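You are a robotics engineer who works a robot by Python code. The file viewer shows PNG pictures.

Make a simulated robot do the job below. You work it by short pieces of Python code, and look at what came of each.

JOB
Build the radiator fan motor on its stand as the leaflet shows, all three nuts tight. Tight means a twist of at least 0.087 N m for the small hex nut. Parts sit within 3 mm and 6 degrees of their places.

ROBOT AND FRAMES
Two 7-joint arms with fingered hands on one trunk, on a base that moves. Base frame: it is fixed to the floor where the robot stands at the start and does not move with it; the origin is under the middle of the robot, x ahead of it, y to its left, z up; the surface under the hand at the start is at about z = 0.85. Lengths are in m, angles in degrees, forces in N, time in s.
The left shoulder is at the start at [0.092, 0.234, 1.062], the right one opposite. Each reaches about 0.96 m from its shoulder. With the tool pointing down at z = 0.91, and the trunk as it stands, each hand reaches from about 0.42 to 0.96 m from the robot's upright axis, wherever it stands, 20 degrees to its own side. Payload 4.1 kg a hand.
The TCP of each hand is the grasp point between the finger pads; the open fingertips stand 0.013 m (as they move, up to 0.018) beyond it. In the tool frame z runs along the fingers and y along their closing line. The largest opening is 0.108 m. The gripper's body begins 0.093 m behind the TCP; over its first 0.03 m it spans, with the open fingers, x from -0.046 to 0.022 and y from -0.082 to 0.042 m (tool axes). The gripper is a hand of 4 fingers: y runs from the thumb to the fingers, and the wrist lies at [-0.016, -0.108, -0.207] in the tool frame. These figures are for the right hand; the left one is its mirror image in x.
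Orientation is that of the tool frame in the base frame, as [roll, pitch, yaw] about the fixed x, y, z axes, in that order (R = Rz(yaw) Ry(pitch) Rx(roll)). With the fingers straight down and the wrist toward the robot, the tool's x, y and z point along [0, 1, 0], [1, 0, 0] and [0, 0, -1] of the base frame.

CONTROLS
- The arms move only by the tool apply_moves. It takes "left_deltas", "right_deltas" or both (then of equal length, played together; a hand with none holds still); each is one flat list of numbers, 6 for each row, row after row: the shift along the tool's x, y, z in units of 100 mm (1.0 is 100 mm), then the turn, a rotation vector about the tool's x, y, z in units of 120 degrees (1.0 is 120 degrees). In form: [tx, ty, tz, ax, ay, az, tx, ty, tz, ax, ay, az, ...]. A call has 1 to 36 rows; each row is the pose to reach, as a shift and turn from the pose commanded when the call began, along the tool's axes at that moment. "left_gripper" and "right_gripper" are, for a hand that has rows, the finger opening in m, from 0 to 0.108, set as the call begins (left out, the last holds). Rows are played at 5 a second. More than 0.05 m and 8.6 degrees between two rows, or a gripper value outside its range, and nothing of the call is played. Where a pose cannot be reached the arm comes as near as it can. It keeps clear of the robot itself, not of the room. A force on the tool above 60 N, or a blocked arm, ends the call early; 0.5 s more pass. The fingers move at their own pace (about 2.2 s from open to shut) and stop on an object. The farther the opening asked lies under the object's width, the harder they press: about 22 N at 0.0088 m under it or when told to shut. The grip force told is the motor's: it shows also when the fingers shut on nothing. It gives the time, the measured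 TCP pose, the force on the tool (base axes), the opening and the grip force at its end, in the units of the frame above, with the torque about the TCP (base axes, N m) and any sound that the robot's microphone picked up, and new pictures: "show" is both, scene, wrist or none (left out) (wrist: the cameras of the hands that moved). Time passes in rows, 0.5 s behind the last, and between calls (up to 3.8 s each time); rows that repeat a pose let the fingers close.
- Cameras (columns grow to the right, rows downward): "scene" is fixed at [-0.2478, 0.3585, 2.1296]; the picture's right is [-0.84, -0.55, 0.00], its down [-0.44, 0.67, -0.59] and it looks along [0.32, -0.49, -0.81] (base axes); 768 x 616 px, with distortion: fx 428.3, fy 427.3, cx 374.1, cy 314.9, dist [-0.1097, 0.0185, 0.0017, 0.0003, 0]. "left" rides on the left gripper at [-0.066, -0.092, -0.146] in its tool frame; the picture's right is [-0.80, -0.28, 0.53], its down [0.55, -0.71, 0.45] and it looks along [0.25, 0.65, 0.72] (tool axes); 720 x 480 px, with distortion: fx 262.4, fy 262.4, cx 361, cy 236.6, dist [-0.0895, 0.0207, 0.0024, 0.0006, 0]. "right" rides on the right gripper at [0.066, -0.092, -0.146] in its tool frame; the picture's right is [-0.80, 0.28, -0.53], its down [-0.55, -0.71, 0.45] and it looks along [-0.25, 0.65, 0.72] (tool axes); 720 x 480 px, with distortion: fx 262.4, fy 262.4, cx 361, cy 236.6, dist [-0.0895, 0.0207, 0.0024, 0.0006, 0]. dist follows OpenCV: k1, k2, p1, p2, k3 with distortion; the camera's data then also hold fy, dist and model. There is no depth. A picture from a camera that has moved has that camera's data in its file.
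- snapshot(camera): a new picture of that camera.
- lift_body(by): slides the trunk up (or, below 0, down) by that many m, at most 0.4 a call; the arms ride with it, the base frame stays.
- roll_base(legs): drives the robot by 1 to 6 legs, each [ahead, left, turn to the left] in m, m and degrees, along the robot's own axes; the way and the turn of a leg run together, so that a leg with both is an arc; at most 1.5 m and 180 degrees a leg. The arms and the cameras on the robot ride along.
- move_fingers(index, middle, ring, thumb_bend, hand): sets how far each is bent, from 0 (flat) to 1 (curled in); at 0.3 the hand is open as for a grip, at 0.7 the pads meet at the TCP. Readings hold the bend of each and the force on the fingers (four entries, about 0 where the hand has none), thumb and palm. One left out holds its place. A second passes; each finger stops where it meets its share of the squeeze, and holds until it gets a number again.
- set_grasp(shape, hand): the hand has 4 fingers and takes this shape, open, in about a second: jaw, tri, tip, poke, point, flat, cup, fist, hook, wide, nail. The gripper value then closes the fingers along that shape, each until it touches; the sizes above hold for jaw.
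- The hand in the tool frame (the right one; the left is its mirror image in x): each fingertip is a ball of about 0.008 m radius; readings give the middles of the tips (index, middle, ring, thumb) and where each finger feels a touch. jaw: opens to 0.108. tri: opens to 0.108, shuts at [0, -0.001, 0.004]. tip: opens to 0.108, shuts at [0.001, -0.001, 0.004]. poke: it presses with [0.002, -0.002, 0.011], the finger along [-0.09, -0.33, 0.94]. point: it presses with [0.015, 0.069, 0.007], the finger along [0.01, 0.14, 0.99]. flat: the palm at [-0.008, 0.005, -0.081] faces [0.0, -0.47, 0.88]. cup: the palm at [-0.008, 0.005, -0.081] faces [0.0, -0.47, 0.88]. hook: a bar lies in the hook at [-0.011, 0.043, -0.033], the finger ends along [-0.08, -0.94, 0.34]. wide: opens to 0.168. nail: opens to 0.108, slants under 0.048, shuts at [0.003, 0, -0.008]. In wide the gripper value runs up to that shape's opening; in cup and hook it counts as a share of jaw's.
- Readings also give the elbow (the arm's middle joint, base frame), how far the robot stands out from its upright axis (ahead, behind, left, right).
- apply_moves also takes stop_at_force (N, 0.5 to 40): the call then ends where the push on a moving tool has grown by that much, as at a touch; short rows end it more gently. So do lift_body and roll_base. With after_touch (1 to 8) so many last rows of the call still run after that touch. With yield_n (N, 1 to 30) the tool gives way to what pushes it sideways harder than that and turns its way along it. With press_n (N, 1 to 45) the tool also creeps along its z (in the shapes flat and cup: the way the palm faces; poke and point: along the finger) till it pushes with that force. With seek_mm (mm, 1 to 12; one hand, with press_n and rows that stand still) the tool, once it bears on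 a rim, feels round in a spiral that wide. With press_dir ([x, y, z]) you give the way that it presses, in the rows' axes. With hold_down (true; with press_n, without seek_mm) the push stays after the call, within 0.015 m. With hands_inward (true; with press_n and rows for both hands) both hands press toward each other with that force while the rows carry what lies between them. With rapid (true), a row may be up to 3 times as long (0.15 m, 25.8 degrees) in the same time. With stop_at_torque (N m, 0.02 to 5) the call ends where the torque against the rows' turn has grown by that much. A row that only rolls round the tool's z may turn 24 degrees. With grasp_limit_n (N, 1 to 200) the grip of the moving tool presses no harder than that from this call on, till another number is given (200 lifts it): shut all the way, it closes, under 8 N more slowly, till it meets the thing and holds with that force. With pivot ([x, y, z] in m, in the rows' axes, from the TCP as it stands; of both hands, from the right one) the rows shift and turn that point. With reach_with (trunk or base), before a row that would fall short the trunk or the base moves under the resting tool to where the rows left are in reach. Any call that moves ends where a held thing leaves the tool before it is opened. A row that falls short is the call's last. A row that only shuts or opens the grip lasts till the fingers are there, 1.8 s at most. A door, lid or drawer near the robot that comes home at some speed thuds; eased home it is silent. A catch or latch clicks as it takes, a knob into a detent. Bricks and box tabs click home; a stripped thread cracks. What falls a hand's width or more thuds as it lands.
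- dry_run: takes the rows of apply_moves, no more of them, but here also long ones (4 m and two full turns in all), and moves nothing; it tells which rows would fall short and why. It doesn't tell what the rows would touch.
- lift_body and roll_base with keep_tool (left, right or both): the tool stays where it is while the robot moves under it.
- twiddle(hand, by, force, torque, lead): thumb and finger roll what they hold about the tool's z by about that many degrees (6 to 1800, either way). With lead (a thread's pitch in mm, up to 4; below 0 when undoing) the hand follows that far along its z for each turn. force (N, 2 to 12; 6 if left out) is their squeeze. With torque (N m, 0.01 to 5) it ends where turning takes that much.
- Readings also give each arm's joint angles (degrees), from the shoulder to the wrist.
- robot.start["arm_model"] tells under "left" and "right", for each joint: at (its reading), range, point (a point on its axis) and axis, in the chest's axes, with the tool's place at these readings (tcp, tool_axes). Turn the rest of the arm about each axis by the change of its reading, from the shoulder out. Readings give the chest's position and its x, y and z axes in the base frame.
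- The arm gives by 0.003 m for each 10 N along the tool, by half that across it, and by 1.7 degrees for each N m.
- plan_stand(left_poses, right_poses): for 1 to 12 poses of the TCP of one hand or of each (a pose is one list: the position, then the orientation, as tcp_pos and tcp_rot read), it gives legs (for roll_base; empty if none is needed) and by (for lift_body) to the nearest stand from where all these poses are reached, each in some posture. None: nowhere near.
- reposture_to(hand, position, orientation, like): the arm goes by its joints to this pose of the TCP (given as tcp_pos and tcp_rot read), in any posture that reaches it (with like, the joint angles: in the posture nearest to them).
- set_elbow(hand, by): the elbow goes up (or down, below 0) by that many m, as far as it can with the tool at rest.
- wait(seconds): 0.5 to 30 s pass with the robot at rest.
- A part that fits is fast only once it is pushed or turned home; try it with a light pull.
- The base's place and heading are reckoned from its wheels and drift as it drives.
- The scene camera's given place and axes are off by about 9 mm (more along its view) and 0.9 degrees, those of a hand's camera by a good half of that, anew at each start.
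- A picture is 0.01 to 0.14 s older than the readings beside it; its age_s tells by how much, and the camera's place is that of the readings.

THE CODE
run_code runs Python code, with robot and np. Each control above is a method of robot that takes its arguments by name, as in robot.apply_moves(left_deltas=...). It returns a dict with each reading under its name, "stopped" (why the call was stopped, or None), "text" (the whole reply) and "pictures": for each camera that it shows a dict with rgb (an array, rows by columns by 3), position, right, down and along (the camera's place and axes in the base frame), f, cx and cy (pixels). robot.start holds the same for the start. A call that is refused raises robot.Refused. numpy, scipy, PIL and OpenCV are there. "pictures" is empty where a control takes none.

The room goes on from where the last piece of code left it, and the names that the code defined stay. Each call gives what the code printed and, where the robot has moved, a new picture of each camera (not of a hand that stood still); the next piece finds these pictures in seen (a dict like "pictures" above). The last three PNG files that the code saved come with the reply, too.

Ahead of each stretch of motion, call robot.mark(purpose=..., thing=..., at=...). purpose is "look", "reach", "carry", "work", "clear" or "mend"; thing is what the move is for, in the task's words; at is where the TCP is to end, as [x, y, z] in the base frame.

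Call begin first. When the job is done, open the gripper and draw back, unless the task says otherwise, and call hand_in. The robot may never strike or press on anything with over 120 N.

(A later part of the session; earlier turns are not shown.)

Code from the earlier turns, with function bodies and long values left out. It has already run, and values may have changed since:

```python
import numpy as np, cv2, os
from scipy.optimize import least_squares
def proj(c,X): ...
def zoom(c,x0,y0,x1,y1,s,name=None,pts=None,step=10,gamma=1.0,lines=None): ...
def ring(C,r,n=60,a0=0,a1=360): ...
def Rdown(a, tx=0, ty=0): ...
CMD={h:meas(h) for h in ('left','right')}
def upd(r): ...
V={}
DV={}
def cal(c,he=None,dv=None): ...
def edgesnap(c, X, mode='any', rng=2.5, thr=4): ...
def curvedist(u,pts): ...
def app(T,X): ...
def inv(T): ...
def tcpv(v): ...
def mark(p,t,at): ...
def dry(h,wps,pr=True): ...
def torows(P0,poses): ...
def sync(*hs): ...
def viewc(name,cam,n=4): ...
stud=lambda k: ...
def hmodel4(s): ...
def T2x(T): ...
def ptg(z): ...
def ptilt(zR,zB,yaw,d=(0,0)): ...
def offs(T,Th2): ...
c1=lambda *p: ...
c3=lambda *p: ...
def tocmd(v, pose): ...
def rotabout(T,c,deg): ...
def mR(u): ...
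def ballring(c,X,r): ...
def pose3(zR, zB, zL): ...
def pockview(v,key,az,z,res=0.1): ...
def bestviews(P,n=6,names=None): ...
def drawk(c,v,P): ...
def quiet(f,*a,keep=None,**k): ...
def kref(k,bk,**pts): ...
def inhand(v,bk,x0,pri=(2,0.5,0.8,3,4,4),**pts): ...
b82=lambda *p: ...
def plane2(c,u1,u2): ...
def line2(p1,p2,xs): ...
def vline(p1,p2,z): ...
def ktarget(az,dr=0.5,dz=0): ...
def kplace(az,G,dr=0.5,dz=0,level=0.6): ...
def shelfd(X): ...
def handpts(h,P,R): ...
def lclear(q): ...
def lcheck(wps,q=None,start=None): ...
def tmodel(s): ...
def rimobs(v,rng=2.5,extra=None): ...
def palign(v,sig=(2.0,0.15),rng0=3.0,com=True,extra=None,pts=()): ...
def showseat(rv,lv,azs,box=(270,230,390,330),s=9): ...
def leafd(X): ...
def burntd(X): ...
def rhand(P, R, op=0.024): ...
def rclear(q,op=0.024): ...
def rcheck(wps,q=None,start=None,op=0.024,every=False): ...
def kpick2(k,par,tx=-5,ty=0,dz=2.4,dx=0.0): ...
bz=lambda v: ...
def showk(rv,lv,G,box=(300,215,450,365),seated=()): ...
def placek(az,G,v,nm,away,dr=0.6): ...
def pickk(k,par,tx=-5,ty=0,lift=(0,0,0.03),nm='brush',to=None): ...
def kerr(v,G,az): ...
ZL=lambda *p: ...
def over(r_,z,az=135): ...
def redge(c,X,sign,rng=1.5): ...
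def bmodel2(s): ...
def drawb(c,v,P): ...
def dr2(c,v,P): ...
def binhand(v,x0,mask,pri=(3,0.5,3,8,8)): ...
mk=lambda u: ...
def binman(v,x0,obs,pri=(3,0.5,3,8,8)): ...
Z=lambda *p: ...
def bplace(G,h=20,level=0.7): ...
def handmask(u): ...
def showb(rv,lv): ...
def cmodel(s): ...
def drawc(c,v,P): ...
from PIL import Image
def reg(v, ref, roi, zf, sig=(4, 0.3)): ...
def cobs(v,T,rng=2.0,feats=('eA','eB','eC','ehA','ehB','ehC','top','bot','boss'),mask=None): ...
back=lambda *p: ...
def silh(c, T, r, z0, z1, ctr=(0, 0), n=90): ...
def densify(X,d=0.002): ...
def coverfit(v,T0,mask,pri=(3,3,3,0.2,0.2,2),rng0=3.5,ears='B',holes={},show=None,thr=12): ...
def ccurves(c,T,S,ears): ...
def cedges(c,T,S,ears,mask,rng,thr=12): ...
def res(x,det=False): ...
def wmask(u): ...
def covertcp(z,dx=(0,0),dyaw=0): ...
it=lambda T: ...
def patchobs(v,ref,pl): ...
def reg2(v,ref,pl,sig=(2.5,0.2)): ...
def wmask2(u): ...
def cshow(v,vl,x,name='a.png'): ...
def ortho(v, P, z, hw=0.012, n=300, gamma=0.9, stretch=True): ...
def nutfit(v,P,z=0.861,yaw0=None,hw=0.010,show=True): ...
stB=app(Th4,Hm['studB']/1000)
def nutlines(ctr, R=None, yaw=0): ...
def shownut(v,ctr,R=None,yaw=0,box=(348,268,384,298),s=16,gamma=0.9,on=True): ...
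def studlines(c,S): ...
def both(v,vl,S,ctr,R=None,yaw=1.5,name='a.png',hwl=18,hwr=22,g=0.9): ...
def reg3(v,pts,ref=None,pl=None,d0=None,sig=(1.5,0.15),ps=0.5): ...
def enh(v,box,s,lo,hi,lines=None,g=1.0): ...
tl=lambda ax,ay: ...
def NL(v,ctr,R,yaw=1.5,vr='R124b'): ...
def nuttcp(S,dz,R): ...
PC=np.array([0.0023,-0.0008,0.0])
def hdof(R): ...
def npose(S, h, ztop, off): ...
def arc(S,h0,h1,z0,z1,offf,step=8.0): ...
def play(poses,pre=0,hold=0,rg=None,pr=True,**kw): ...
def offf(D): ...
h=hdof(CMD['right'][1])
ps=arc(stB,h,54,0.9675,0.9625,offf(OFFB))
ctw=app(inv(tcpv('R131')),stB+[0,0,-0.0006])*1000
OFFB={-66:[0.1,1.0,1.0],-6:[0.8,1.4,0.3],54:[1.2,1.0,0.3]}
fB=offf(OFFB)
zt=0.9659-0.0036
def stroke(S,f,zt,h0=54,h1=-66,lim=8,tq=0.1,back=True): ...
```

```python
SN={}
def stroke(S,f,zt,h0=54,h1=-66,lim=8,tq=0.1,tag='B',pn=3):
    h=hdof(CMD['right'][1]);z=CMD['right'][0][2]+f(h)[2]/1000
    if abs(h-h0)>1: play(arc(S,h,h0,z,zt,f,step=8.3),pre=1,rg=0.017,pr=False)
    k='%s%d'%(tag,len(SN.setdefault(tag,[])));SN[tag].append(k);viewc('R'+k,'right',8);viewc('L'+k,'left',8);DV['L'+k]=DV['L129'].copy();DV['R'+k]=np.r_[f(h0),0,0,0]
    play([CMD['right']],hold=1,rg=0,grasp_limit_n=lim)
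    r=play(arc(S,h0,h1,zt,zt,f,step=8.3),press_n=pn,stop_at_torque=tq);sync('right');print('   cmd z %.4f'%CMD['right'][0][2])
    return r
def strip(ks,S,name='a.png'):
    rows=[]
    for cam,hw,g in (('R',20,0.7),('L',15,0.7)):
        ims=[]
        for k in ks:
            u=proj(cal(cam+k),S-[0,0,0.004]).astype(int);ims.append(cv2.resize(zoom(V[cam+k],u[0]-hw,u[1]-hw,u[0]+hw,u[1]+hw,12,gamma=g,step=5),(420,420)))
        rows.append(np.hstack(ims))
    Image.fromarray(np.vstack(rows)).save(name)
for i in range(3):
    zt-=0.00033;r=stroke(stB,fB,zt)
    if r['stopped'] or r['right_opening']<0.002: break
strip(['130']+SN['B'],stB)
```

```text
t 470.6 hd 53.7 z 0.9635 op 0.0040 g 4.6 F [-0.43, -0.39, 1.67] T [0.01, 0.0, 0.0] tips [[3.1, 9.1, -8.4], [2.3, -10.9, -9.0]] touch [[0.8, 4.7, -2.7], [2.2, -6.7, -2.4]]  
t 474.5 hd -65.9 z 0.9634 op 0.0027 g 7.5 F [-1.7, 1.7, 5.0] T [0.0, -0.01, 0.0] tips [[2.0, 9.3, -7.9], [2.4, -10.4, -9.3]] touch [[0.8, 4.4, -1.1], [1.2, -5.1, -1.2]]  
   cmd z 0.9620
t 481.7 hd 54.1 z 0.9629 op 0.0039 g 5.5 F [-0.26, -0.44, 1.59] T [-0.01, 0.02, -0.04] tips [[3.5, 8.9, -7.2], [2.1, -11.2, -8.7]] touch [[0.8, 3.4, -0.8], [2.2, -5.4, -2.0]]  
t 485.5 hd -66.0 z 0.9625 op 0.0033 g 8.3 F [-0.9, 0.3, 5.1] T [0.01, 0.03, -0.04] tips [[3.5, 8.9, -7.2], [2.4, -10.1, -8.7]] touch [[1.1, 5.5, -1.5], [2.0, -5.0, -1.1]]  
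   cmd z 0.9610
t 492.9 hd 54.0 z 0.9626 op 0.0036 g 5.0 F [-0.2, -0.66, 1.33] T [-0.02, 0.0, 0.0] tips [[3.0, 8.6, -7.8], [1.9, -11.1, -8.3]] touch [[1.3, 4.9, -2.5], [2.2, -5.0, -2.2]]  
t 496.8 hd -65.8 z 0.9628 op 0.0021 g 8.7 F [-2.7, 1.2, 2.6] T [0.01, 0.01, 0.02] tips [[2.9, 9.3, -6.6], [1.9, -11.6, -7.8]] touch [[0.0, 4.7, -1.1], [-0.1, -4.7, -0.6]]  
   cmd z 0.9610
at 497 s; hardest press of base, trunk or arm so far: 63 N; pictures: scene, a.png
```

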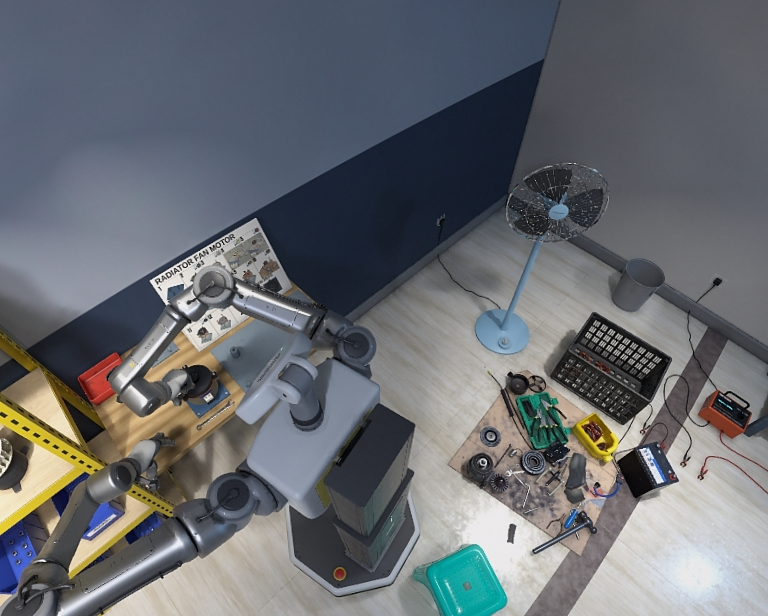

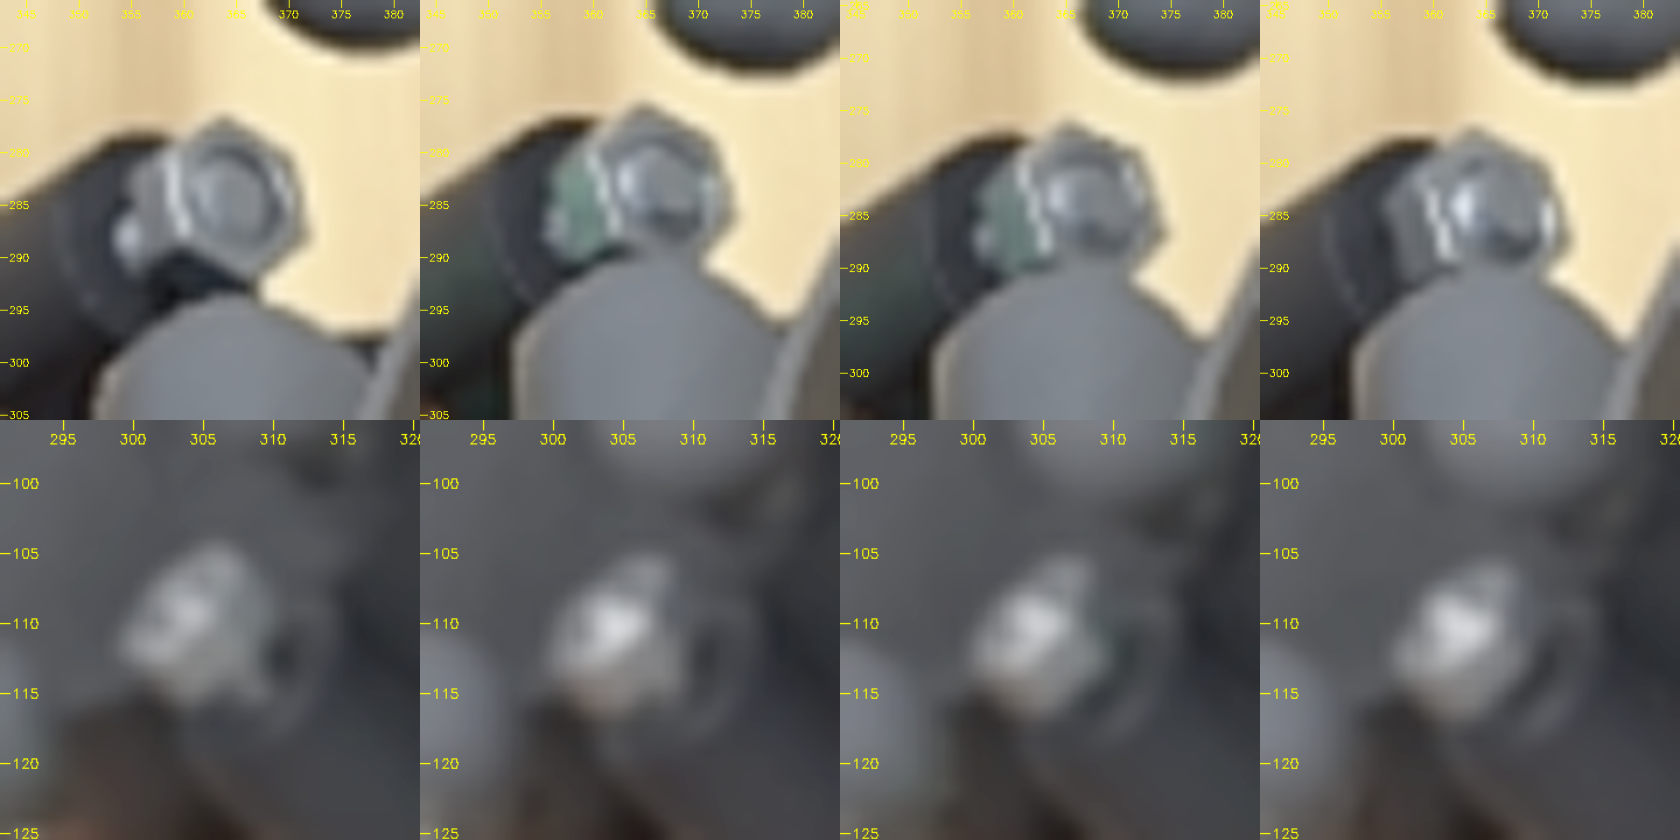

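```python
for i in range(5):
    zt-=0.00036;r=stroke(stB,fB,zt,tq=0.08)
    if r['stopped'] or r['right_opening']<0.0015: break
print(zt);strip(SN['B'][-4:],stB)
```

```text
t 503.4 hd 54.0 z 0.9627 op 0.0032 g 5.5 F [-0.05, -0.66, 1.28] T [-0.04, 0.02, -0.01] tips [[3.5, 8.8, -8.0], [1.4, -11.0, -9.1]] touch [[1.1, 4.8, -2.0], [0.7, -5.2, -1.8]]  
t 507.2 hd -66.0 z 0.9635 op 0.0025 g 8.2 F [-2.2, 0.4, 2.0] T [-0.02, 0.0, -0.02] tips [[2.5, 9.0, -7.6], [2.0, -10.3, -9.6]] touch [[0.6, 5.4, -0.8], [2.6, -4.6, -0.8]]  
   cmd z 0.9620
t 513.8 hd 54.0 z 0.9616 op 0.0050 g 5.0 F [-0.35, -0.9, 1.2] T [0.01, 0.0, 0.02] tips [[3.0, 9.9, -8.4], [2.7, -9.3, -8.7]] touch [[1.4, 4.4, -2.1], [1.8, -4.5, -2.3]]  
t 517.6 hd -66.0 z 0.9612 op 0.0048 g 7.5 F [-1.4, 0.8, 4.0] T [0.01, 0.0, 0.02] tips [[3.0, 9.9, -8.4], [2.7, -9.3, -8.7]] touch [[1.5, 5.5, -2.6], [3.4, -5.4, -2.0]]  
   cmd z 0.9600
t 525.1 hd 54.0 z 0.9622 op 0.0026 g 4.5 F [-0.47, -0.76, 1.67] T [0.02, -0.04, 0.01] tips [[3.3, 9.7, -6.7], [1.6, -10.0, -9.1]] touch [[1.0, 6.6, -1.8], [0.8, -4.7, -1.9]]  
t 529.0 hd -66.2 z 0.9620 op 0.0026 g 8.4 F [0.5, 3.7, 5.2] T [-0.01, 0.0, 0.01] tips [[2.9, 8.8, -9.0], [1.7, -9.4, -8.7]] touch [[0.8, 5.8, -1.6], [2.8, -5.0, -0.2]]  
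   cmd z 0.9600
t 536.3 hd 53.7 z 0.9616 op 0.0019 g 7.9 F [0.28, -0.1, 1.42] T [-0.01, -0.02, 0.0] tips [[2.1, 8.7, -6.8], [1.8, -10.3, -8.1]] touch [[1.9, 5.3, -1.5], [1.7, -5.5, -0.8]]  
t 540.0 hd -66.2 z 0.9629 op 0.0003 g 8.1 F [-1.5, 0.3, 6.1] T [0.01, 0.0, -0.02] tips [[4.1, 7.3, -6.5], [1.2, -9.2, -8.0]] touch [[1.0, 5.5, 0.1], [2.0, -5.0, 0.4]]  
   cmd z 0.9600
0.9598699999999997
at 540 s; hardest press of base, trunk or arm so far: 63 N; pictures: scene, a.png
```

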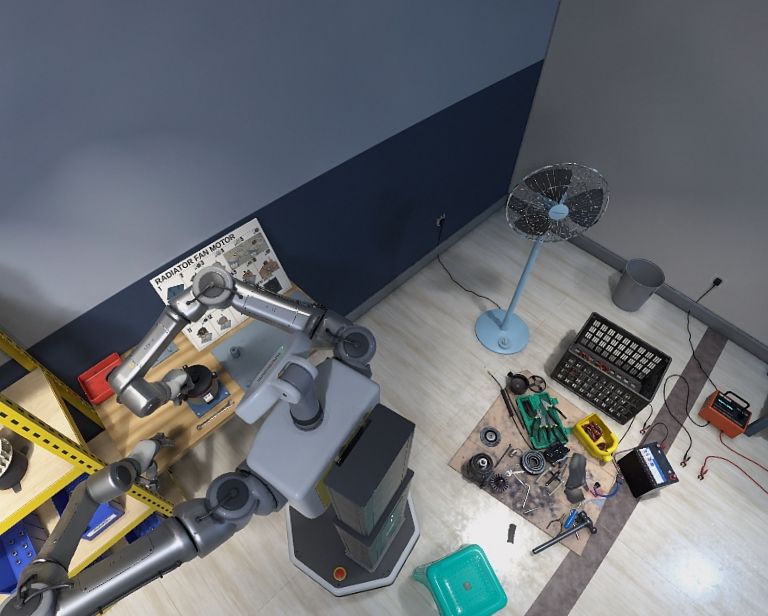

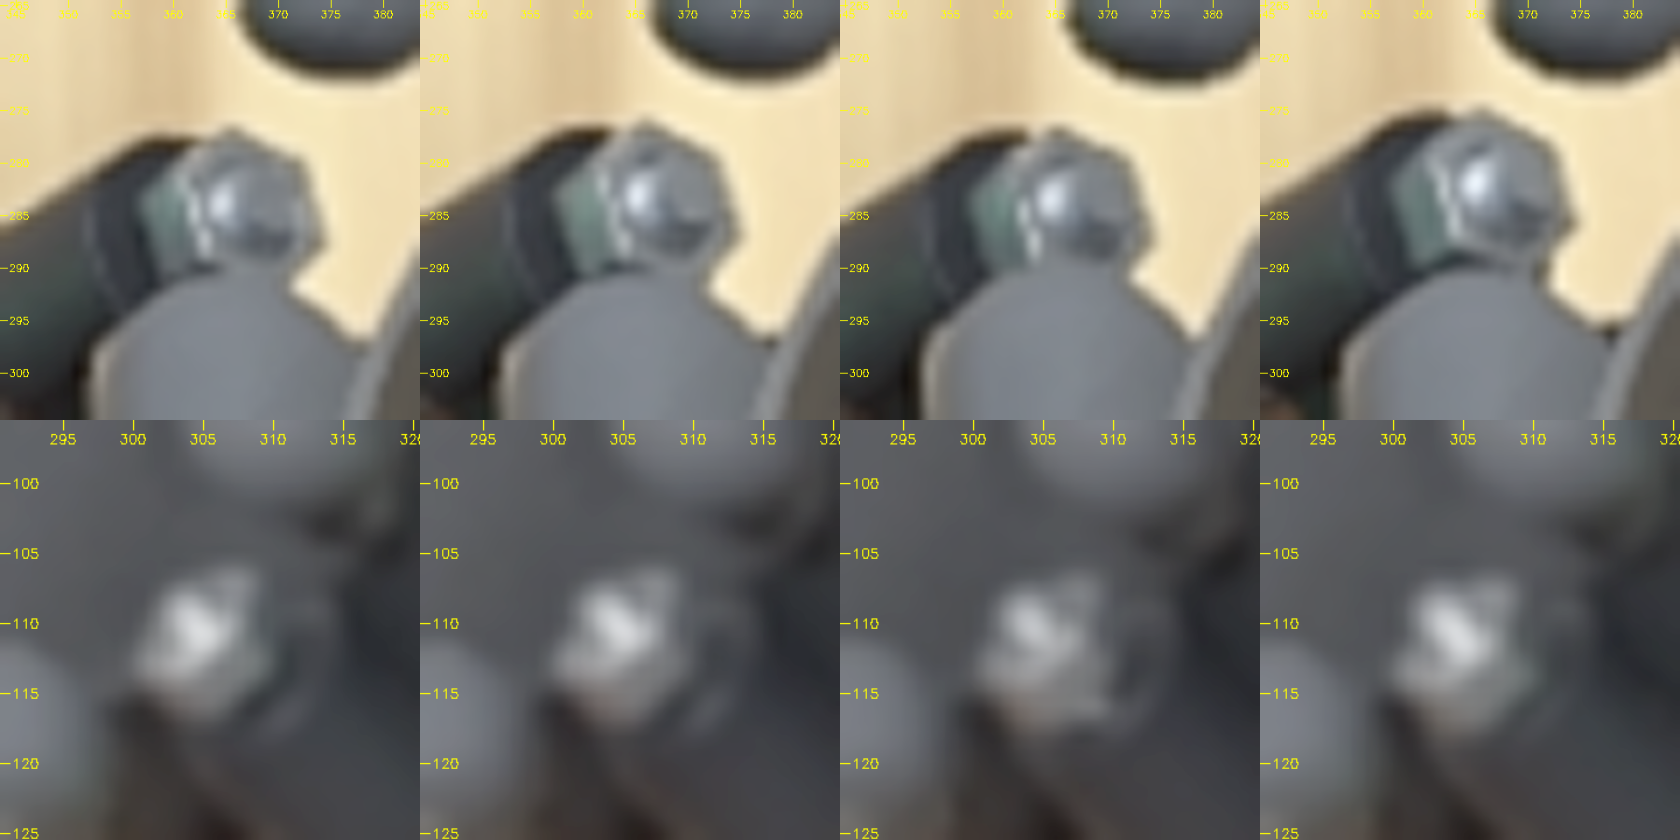

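```python
OFFB={-66:[0.1,1.0,1.3],-6:[0.8,1.4,0.9],54:[1.0,0.8,0.9]};fB=offf(OFFB)
zt=0.9590
for i in range(2):
    r=stroke(stB,fB,zt,tq=0.08)
    if r['stopped'] or r['right_opening']<0.001: break
print(zt);strip(SN['B'][-4:],stB)
```

```text
t 547.2 hd 53.9 z 0.9606 op 0.0010 g 6.0 F [-0.36, -0.39, 1.42] T [-0.01, 0.05, 0.01] tips [[3.0, 7.9, -8.0], [2.5, -9.1, -9.1]] touch [[0.8, 5.4, -2.2], [0.7, -4.7, -0.7]]  
t 551.1 hd -66.0 z 0.9630 op 0.0003 g 8.2 F [-0.9, -1.3, 6.4] T [0.0, -0.08, -0.02] tips [[2.9, 5.6, -7.8], [2.2, -8.2, -9.1]] touch [[3.8, 1.7, -0.6], [3.2, -3.3, -0.7]]  
   cmd z 0.9600
0.959
at 551 s; hardest press of base, trunk or arm so far: 63 N; pictures: scene, a.png
```

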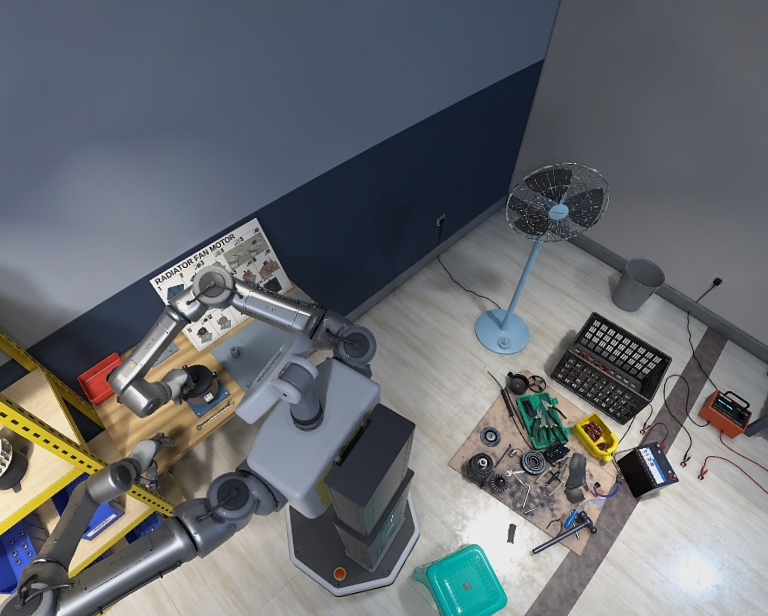

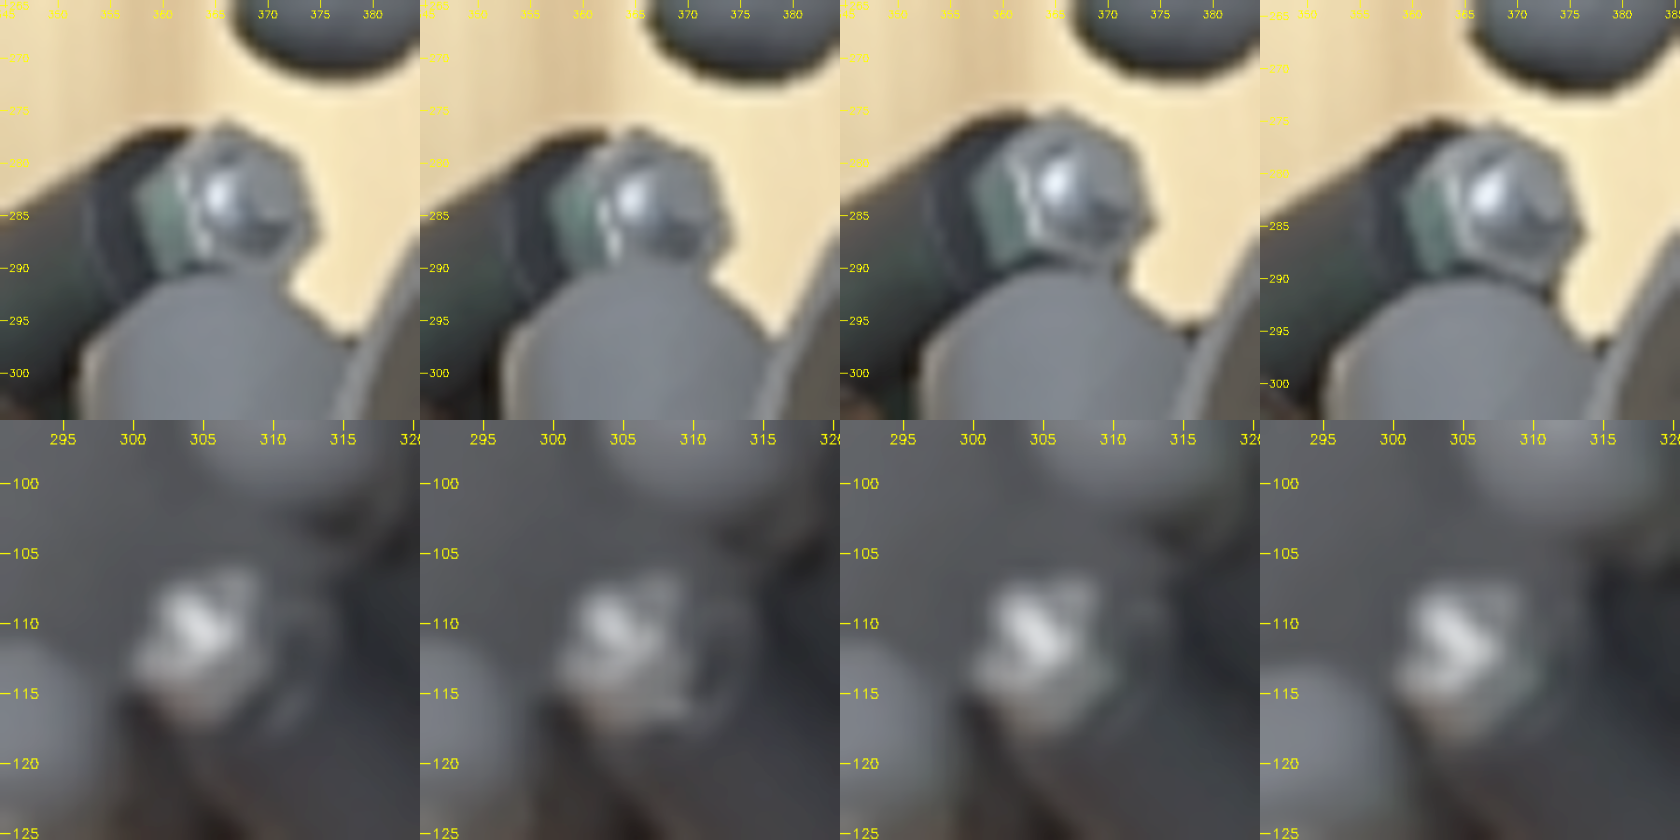

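```python
viewc('L133','left',12);DV['L133']=DV['L129'].copy();viewc('R133','right',8)
pl2=[((372,96),(10,10),0.934),((345,145),(14,9),0.90),((357,102),(5,6),0.93),((371,168),(6,6),0.86),((391,187),(8,8),0.854),((424,117),(8,8),0.854),((431,70),(7,7),0.86)]
for v in ('L133','L131','L130','LB3','LB7'): print(v,[(np.round(o[4],1).tolist(),round(float(o[3]),1)) for o in patchobs(v,'L129',pl2)])
a=zoom(V['R121'],130,0,360,180,4,gamma=0.6);b=zoom(V['R121'],560,0,680,90,8,gamma=0.8)
Image.fromarray(np.hstack([a,b])).save('a.png')
Image.fromarray(np.hstack([zoom(V[v],280,30,430,190,5,gamma=0.7) for v in ('LB7','L133')])).save('b.png')
```

```text
L133 [([0.4, -0.3], 0.0), ([1.6, -1.0], 0.1), ([0.3, -0.4], 0.0), ([0.5, 0.0], 0.3), ([0.4, 0.3], 0.2), ([0.5, 0.1], 0.2), ([0.5, -0.1], 0.1)]
L131 [([0.8, -0.2], 0.1), ([4.8, -2.6], 0.3), ([0.7, -0.3], 0.1), ([0.6, -0.0], 0.3), ([0.6, 0.0], 0.2), ([0.8, -0.4], 0.2), ([0.8, -0.2], 0.1)]
L130 [([0.7, 0.1], 0.1), ([0.5, -0.1], 0.0), ([0.6, -0.2], 0.1), ([0.6, -0.0], 0.4), ([0.7, -0.2], 0.2), ([0.6, -0.2], 0.2), ([0.9, -0.3], 0.3)]
LB3 [([0.7, 0.1], 0.1), ([0.5, -0.0], 0.0), ([0.6, -0.1], 0.1), ([0.4, -0.2], 0.4), ([0.7, 0.0], 0.1), ([0.5, -0.3], 0.2), ([0.8, -0.2], 0.3)]
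LB7 [([0.4, 0.5], 0.1), ([0.2, 0.1], 0.0), ([0.2, 0.3], 0.1), ([0.5, -0.0], 0.3), ([0.8, 0.2], 0.1), ([0.7, -0.3], 0.2), ([1.0, -0.1], 0.3)]
at 551 s; hardest press of base, trunk or arm so far: 63 N; pictures: a.png, b.png
```

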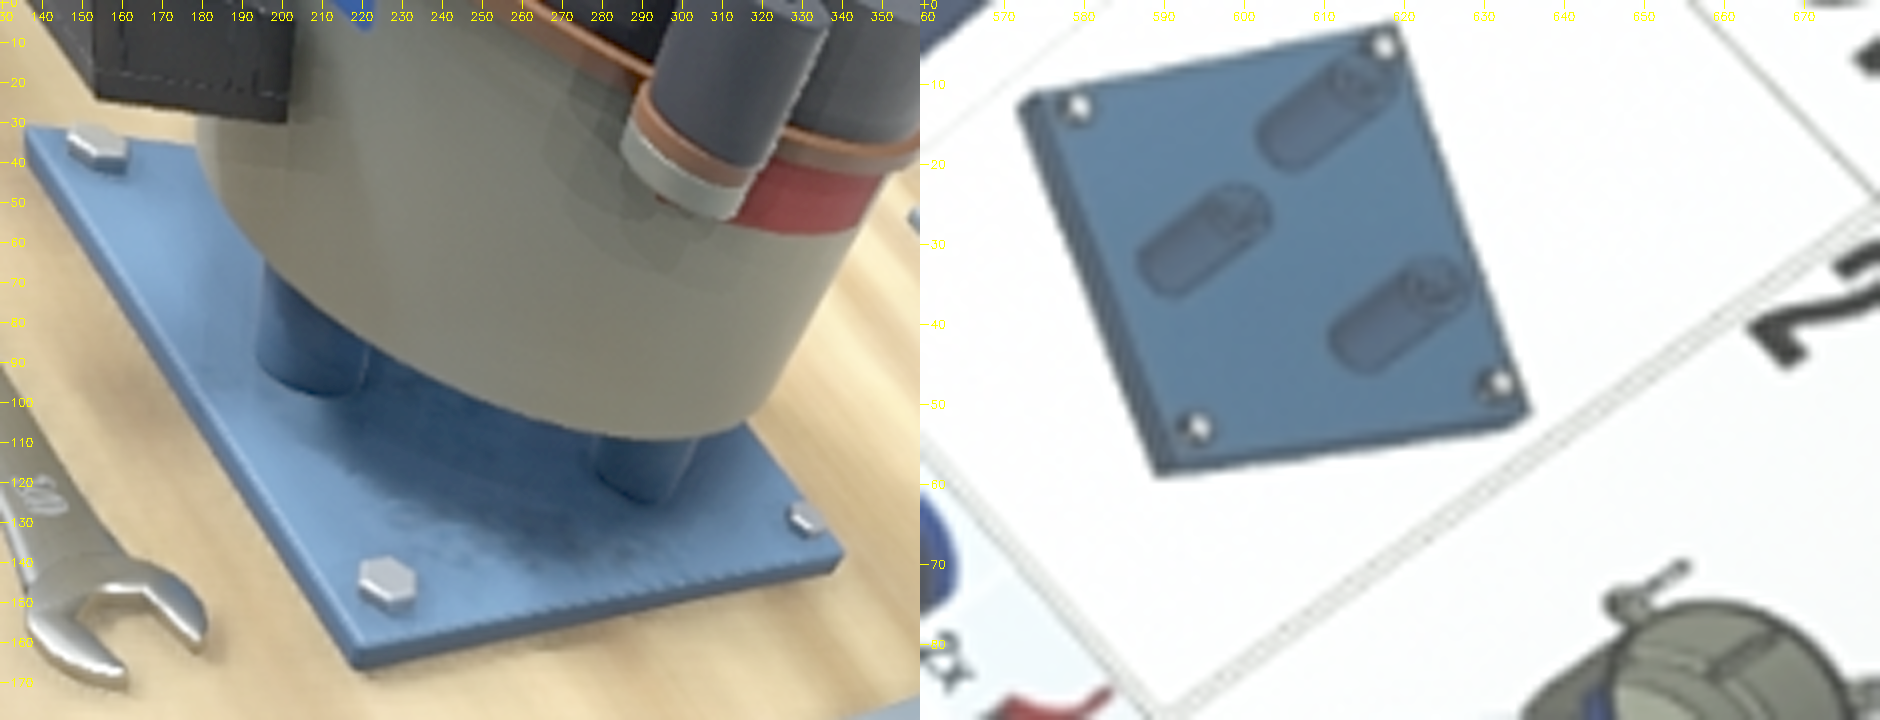

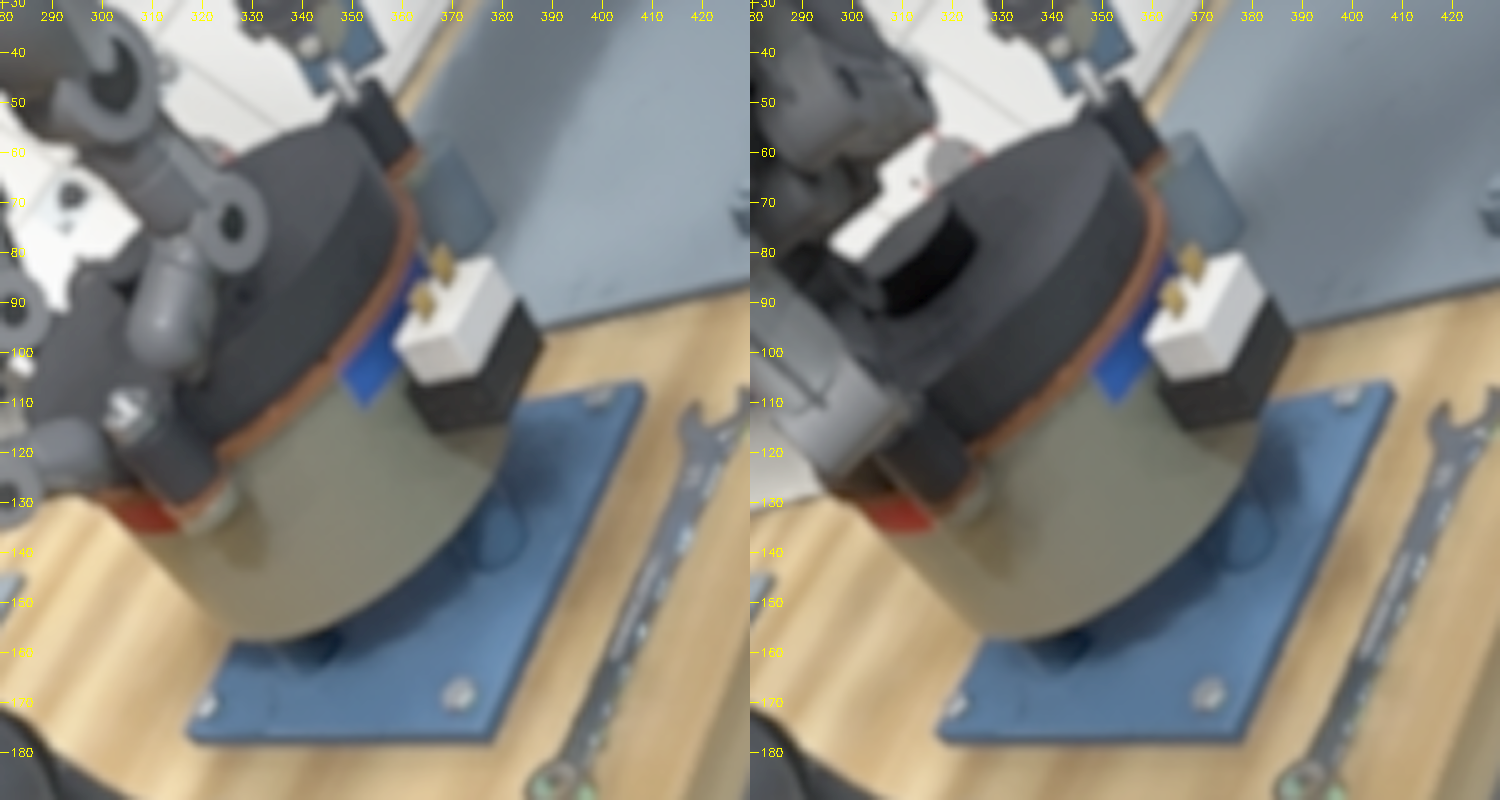

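```python
def swing(S,f,zt,h0,tag,rg=0.017):
    h=hdof(CMD['right'][1]);z=CMD['right'][0][2]+f(h)[2]/1000
    r=play(arc(S,h,h0,z,zt,f,step=8.3),pre=1,rg=rg)
    k='%s%d'%(tag,len(SN.setdefault(tag,[])));SN[tag].append(k);viewc('R'+k,'right',12);viewc('L'+k,'left',12);DV['L'+k]=DV['L129'].copy();DV['R'+k]=np.r_[f(h0),0,0,0];return k
k=swing(stB,fB,0.9588,56,'B')
strip(SN['B'][-4:],stB)
```

```text
t 557.6 hd 56.2 z 0.9579 op 0.0157 g 0.0 F [0.9, -0.1, -0.2] T [0.0, -0.01, 0.0] tips [[2.5, 15.4, -7.4], [0.7, -17.2, -8.5]] touch []
at 558 s; hardest press of base, trunk or arm so far: 63 N; pictures: scene, right, a.png
```

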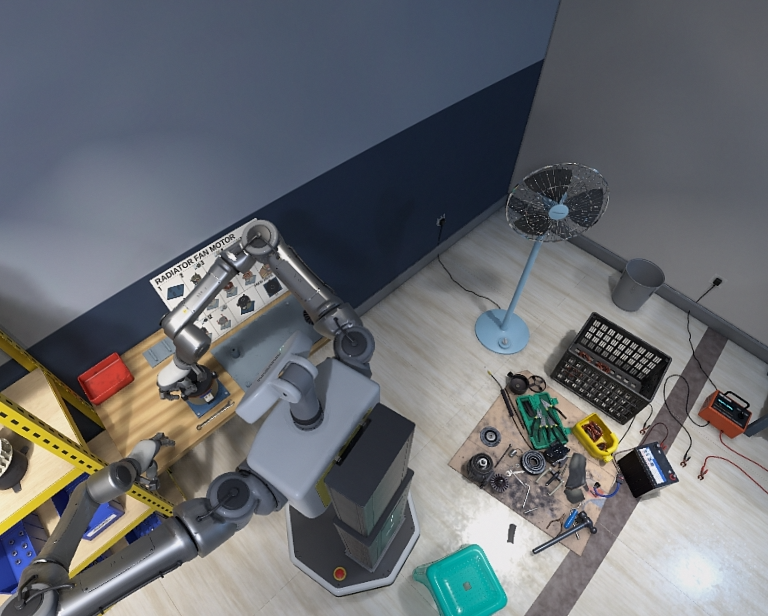

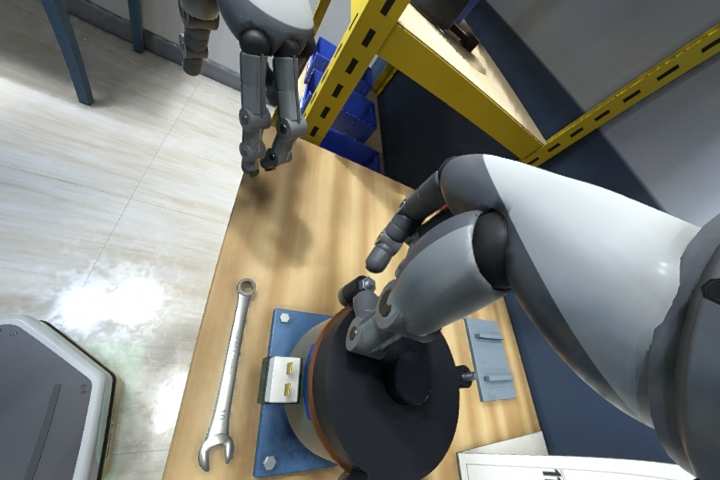

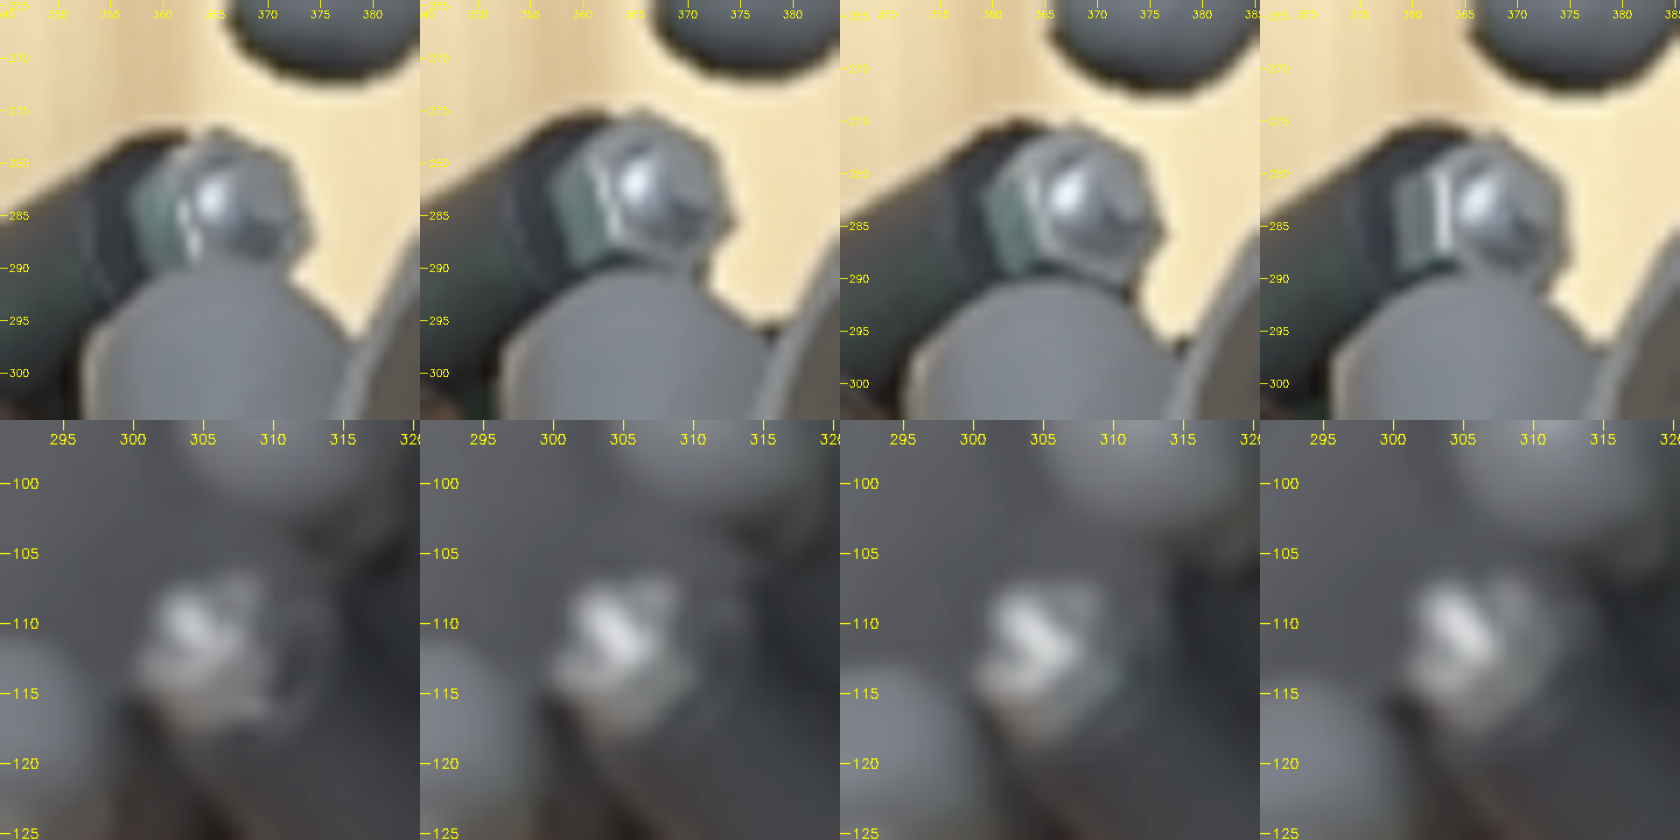

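```python
def earalign(v,S,mask=None,rng=3.0):
    # shift the view sideways so that the ear's outline matches
    for it in range(3):
        c=cal(v);X=densify(silh(c,(np.r_[S[:2],0.9408],np.eye(3)),7.8,0,16.4,n=40),0.0007);u=edgesnap(c,X,'any',rng if it==0 else 1.5,25)
        u=u[mask(u)];d0=DV[v].copy()
        f=lambda x:np.r_[curvedist(proj(cal(V[v],None,d0+np.r_[x,0,0,0]),X),u)/0.3,x/np.array([2,2,0.8])]
        s=least_squares(f,np.zeros(3),loss='soft_l1');DV[v]=d0+np.r_[s.x,0,0,0]
    print(v,np.round(DV[v],2),len(u),'rms %.2f'%(np.sqrt(np.mean(s.fun[:-3]**2))*0.3));return u
def nutover(v,S,zb,yawh,box=None,s=22,g=0.65,pts=None):
    c=cal(v);R=Rdown(yawh);L=[proj(c,X) for X in nutlines(np.r_[S[:2],zb+0.005],R,0)][:2]+[proj(c,ring(np.r_[S[:2],0.9572],0.0078,40)),proj(c,ring(S,0.002,20))]
    u=proj(c,S-[0,0,0.007]).astype(int);return zoom(V[v],u[0]-16,u[1]-14,u[0]+16,u[1]+14,s,gamma=g,step=5,lines=L if zb else None,pts=pts)
v='R'+k;uu=earalign(v,stB,lambda u:(u[:,0]<360)&((u[:,0]<350)|(u[:,1]<282)))
Image.fromarray(np.hstack([nutover(v,stB,0,48),nutover(v,stB,0.9572,48,pts=uu)])).save('a.png')
v='R130';uu=earalign(v,stB,lambda u:(u[:,0]<357)&((u[:,0]<347)|(u[:,1]<282)))
Image.fromarray(np.hstack([nutover(v,stB,0,55),nutover(v,stB,0.9612,55,pts=uu)])).save('b.png')
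```

```text
RB8 [0.67 0.72 0.3  0.   0.   0.  ] 40 rms 0.17
R130 [ 2.86  1.69 -1.44  0.    0.    0.  ] 43 rms 0.16
at 558 s; hardest press of base, trunk or arm so far: 63 N; pictures: a.png, b.png
```

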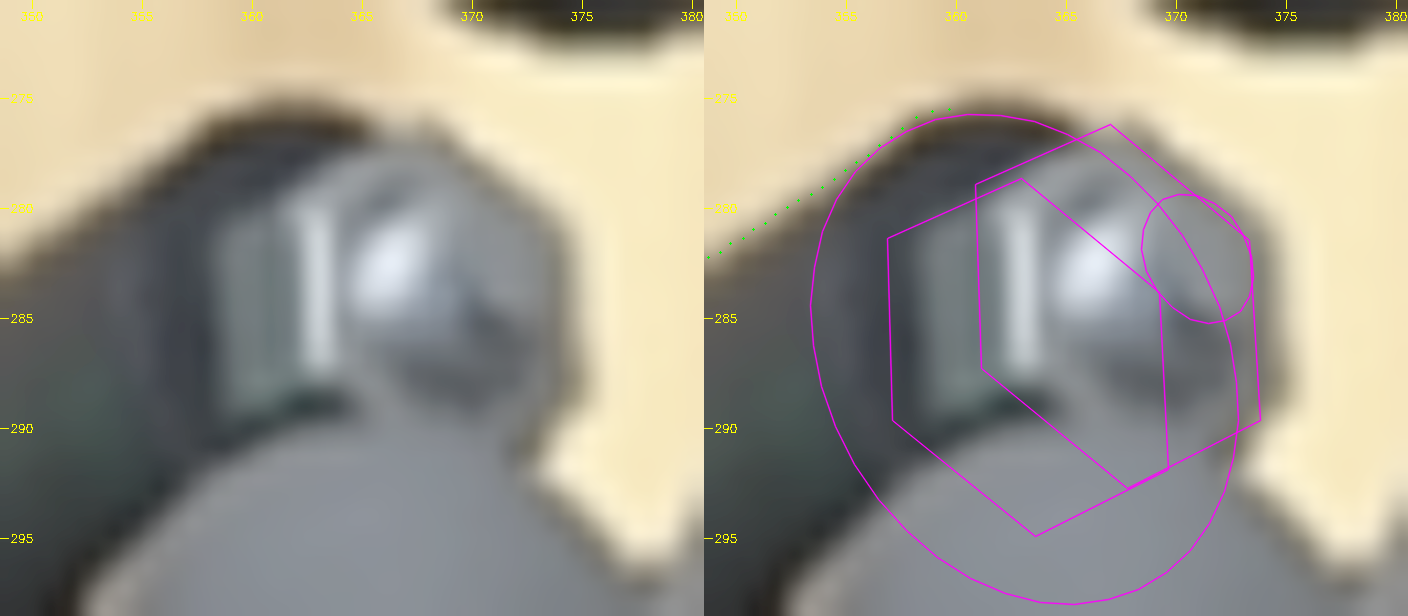

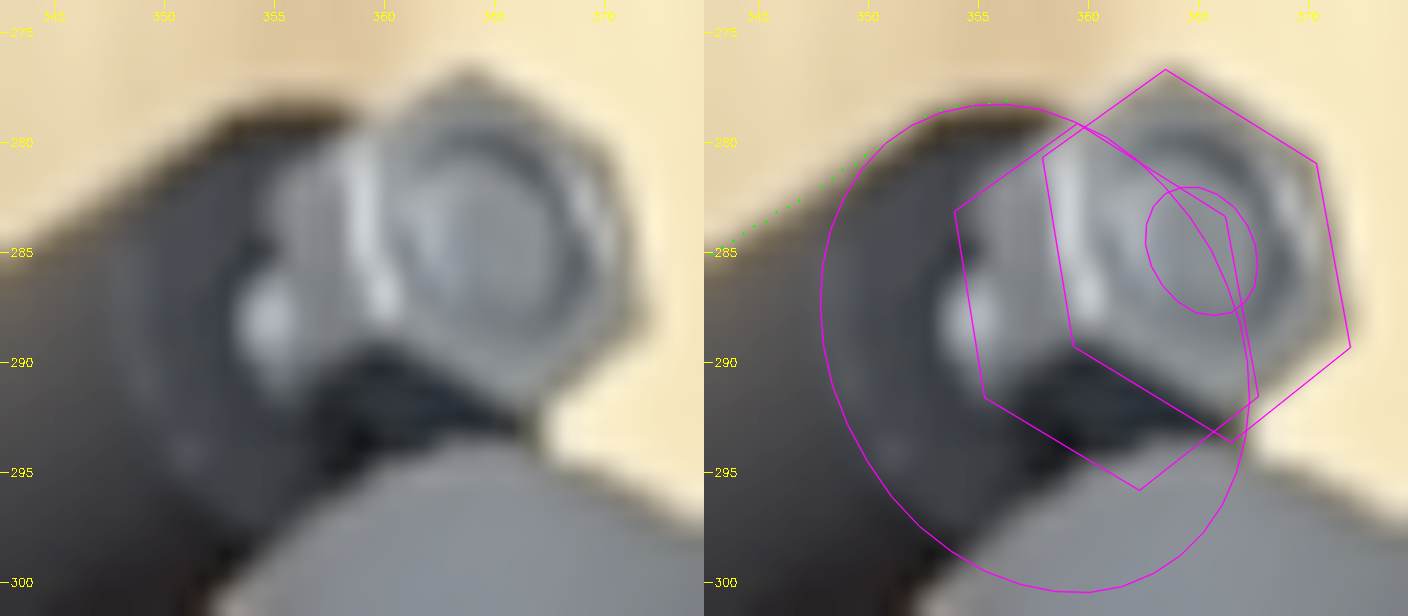

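```python
def turn(S,f,zt,h0,h1,lim=7,tq=0.08,step=8.3,**kw):
    play([CMD['right']],hold=1,rg=0,grasp_limit_n=lim)
    r=play(arc(S,h0,h1,zt,zt,f,step=step),stop_at_torque=tq,**kw)
    if 'press_n' in kw: sync('right')
    return r
zt=0.9588
r=turn(stB,fB,zt,56,-66)
if not r['stopped']:
    k=swing(stB,fB,zt,54,'B');r=turn(stB,fB,zt,54,-66)
strip(SN['B'][-3:],stB)
```

```text
t 558.9 hd 56.2 z 0.9604 op 0.0002 g 7.0 F [0.36, -0.21, 3.22] T [0.02, 0.02, 0.03] tips [[2.9, 8.1, -6.7], [2.5, -10.6, -7.6]] touch [[-0.9, 4.6, -0.7], [1.8, -6.1, -0.8]]  
t 562.7 hd -65.8 z 0.9593 op 0.0004 g 6.9 F [0.6, 2.7, 4.4] T [0.01, 0.0, 0.03] tips [[3.0, 6.3, -8.1], [1.9, -9.7, -8.6]] touch [[1.9, 4.8, -0.8], [3.8, -4.8, -1.6]]  
t 568.8 hd 54.0 z 0.9577 op 0.0170 g 0.0 F [-0.9, -0.5, -0.6] T [0.0, 0.01, 0.0] tips [[1.8, 16.1, -7.0], [1.3, -16.4, -8.9]] touch []  
t 570.0 hd 54.0 z 0.9597 op 0.0017 g 7.0 F [0.07, 0.06, 2.16] T [-0.02, 0.01, -0.01] tips [[3.3, 7.8, -7.6], [1.6, -9.8, -9.2]] touch [[-0.4, 4.5, 0.0], [0.8, -5.4, -1.6]]  
t 574.0 hd -66.2 z 0.9612 op 0.0005 g 6.3 F [-1.0, -0.4, 7.6] T [0.01, -0.02, 0.01] tips [[3.1, 7.7, -8.2], [1.9, -8.5, -8.6]] touch [[2.0, 5.0, -0.7], [3.3, -4.8, -0.7]]
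at 574 s; hardest press of base, trunk or arm so far: 63 N; pictures: scene, right, a.png
```

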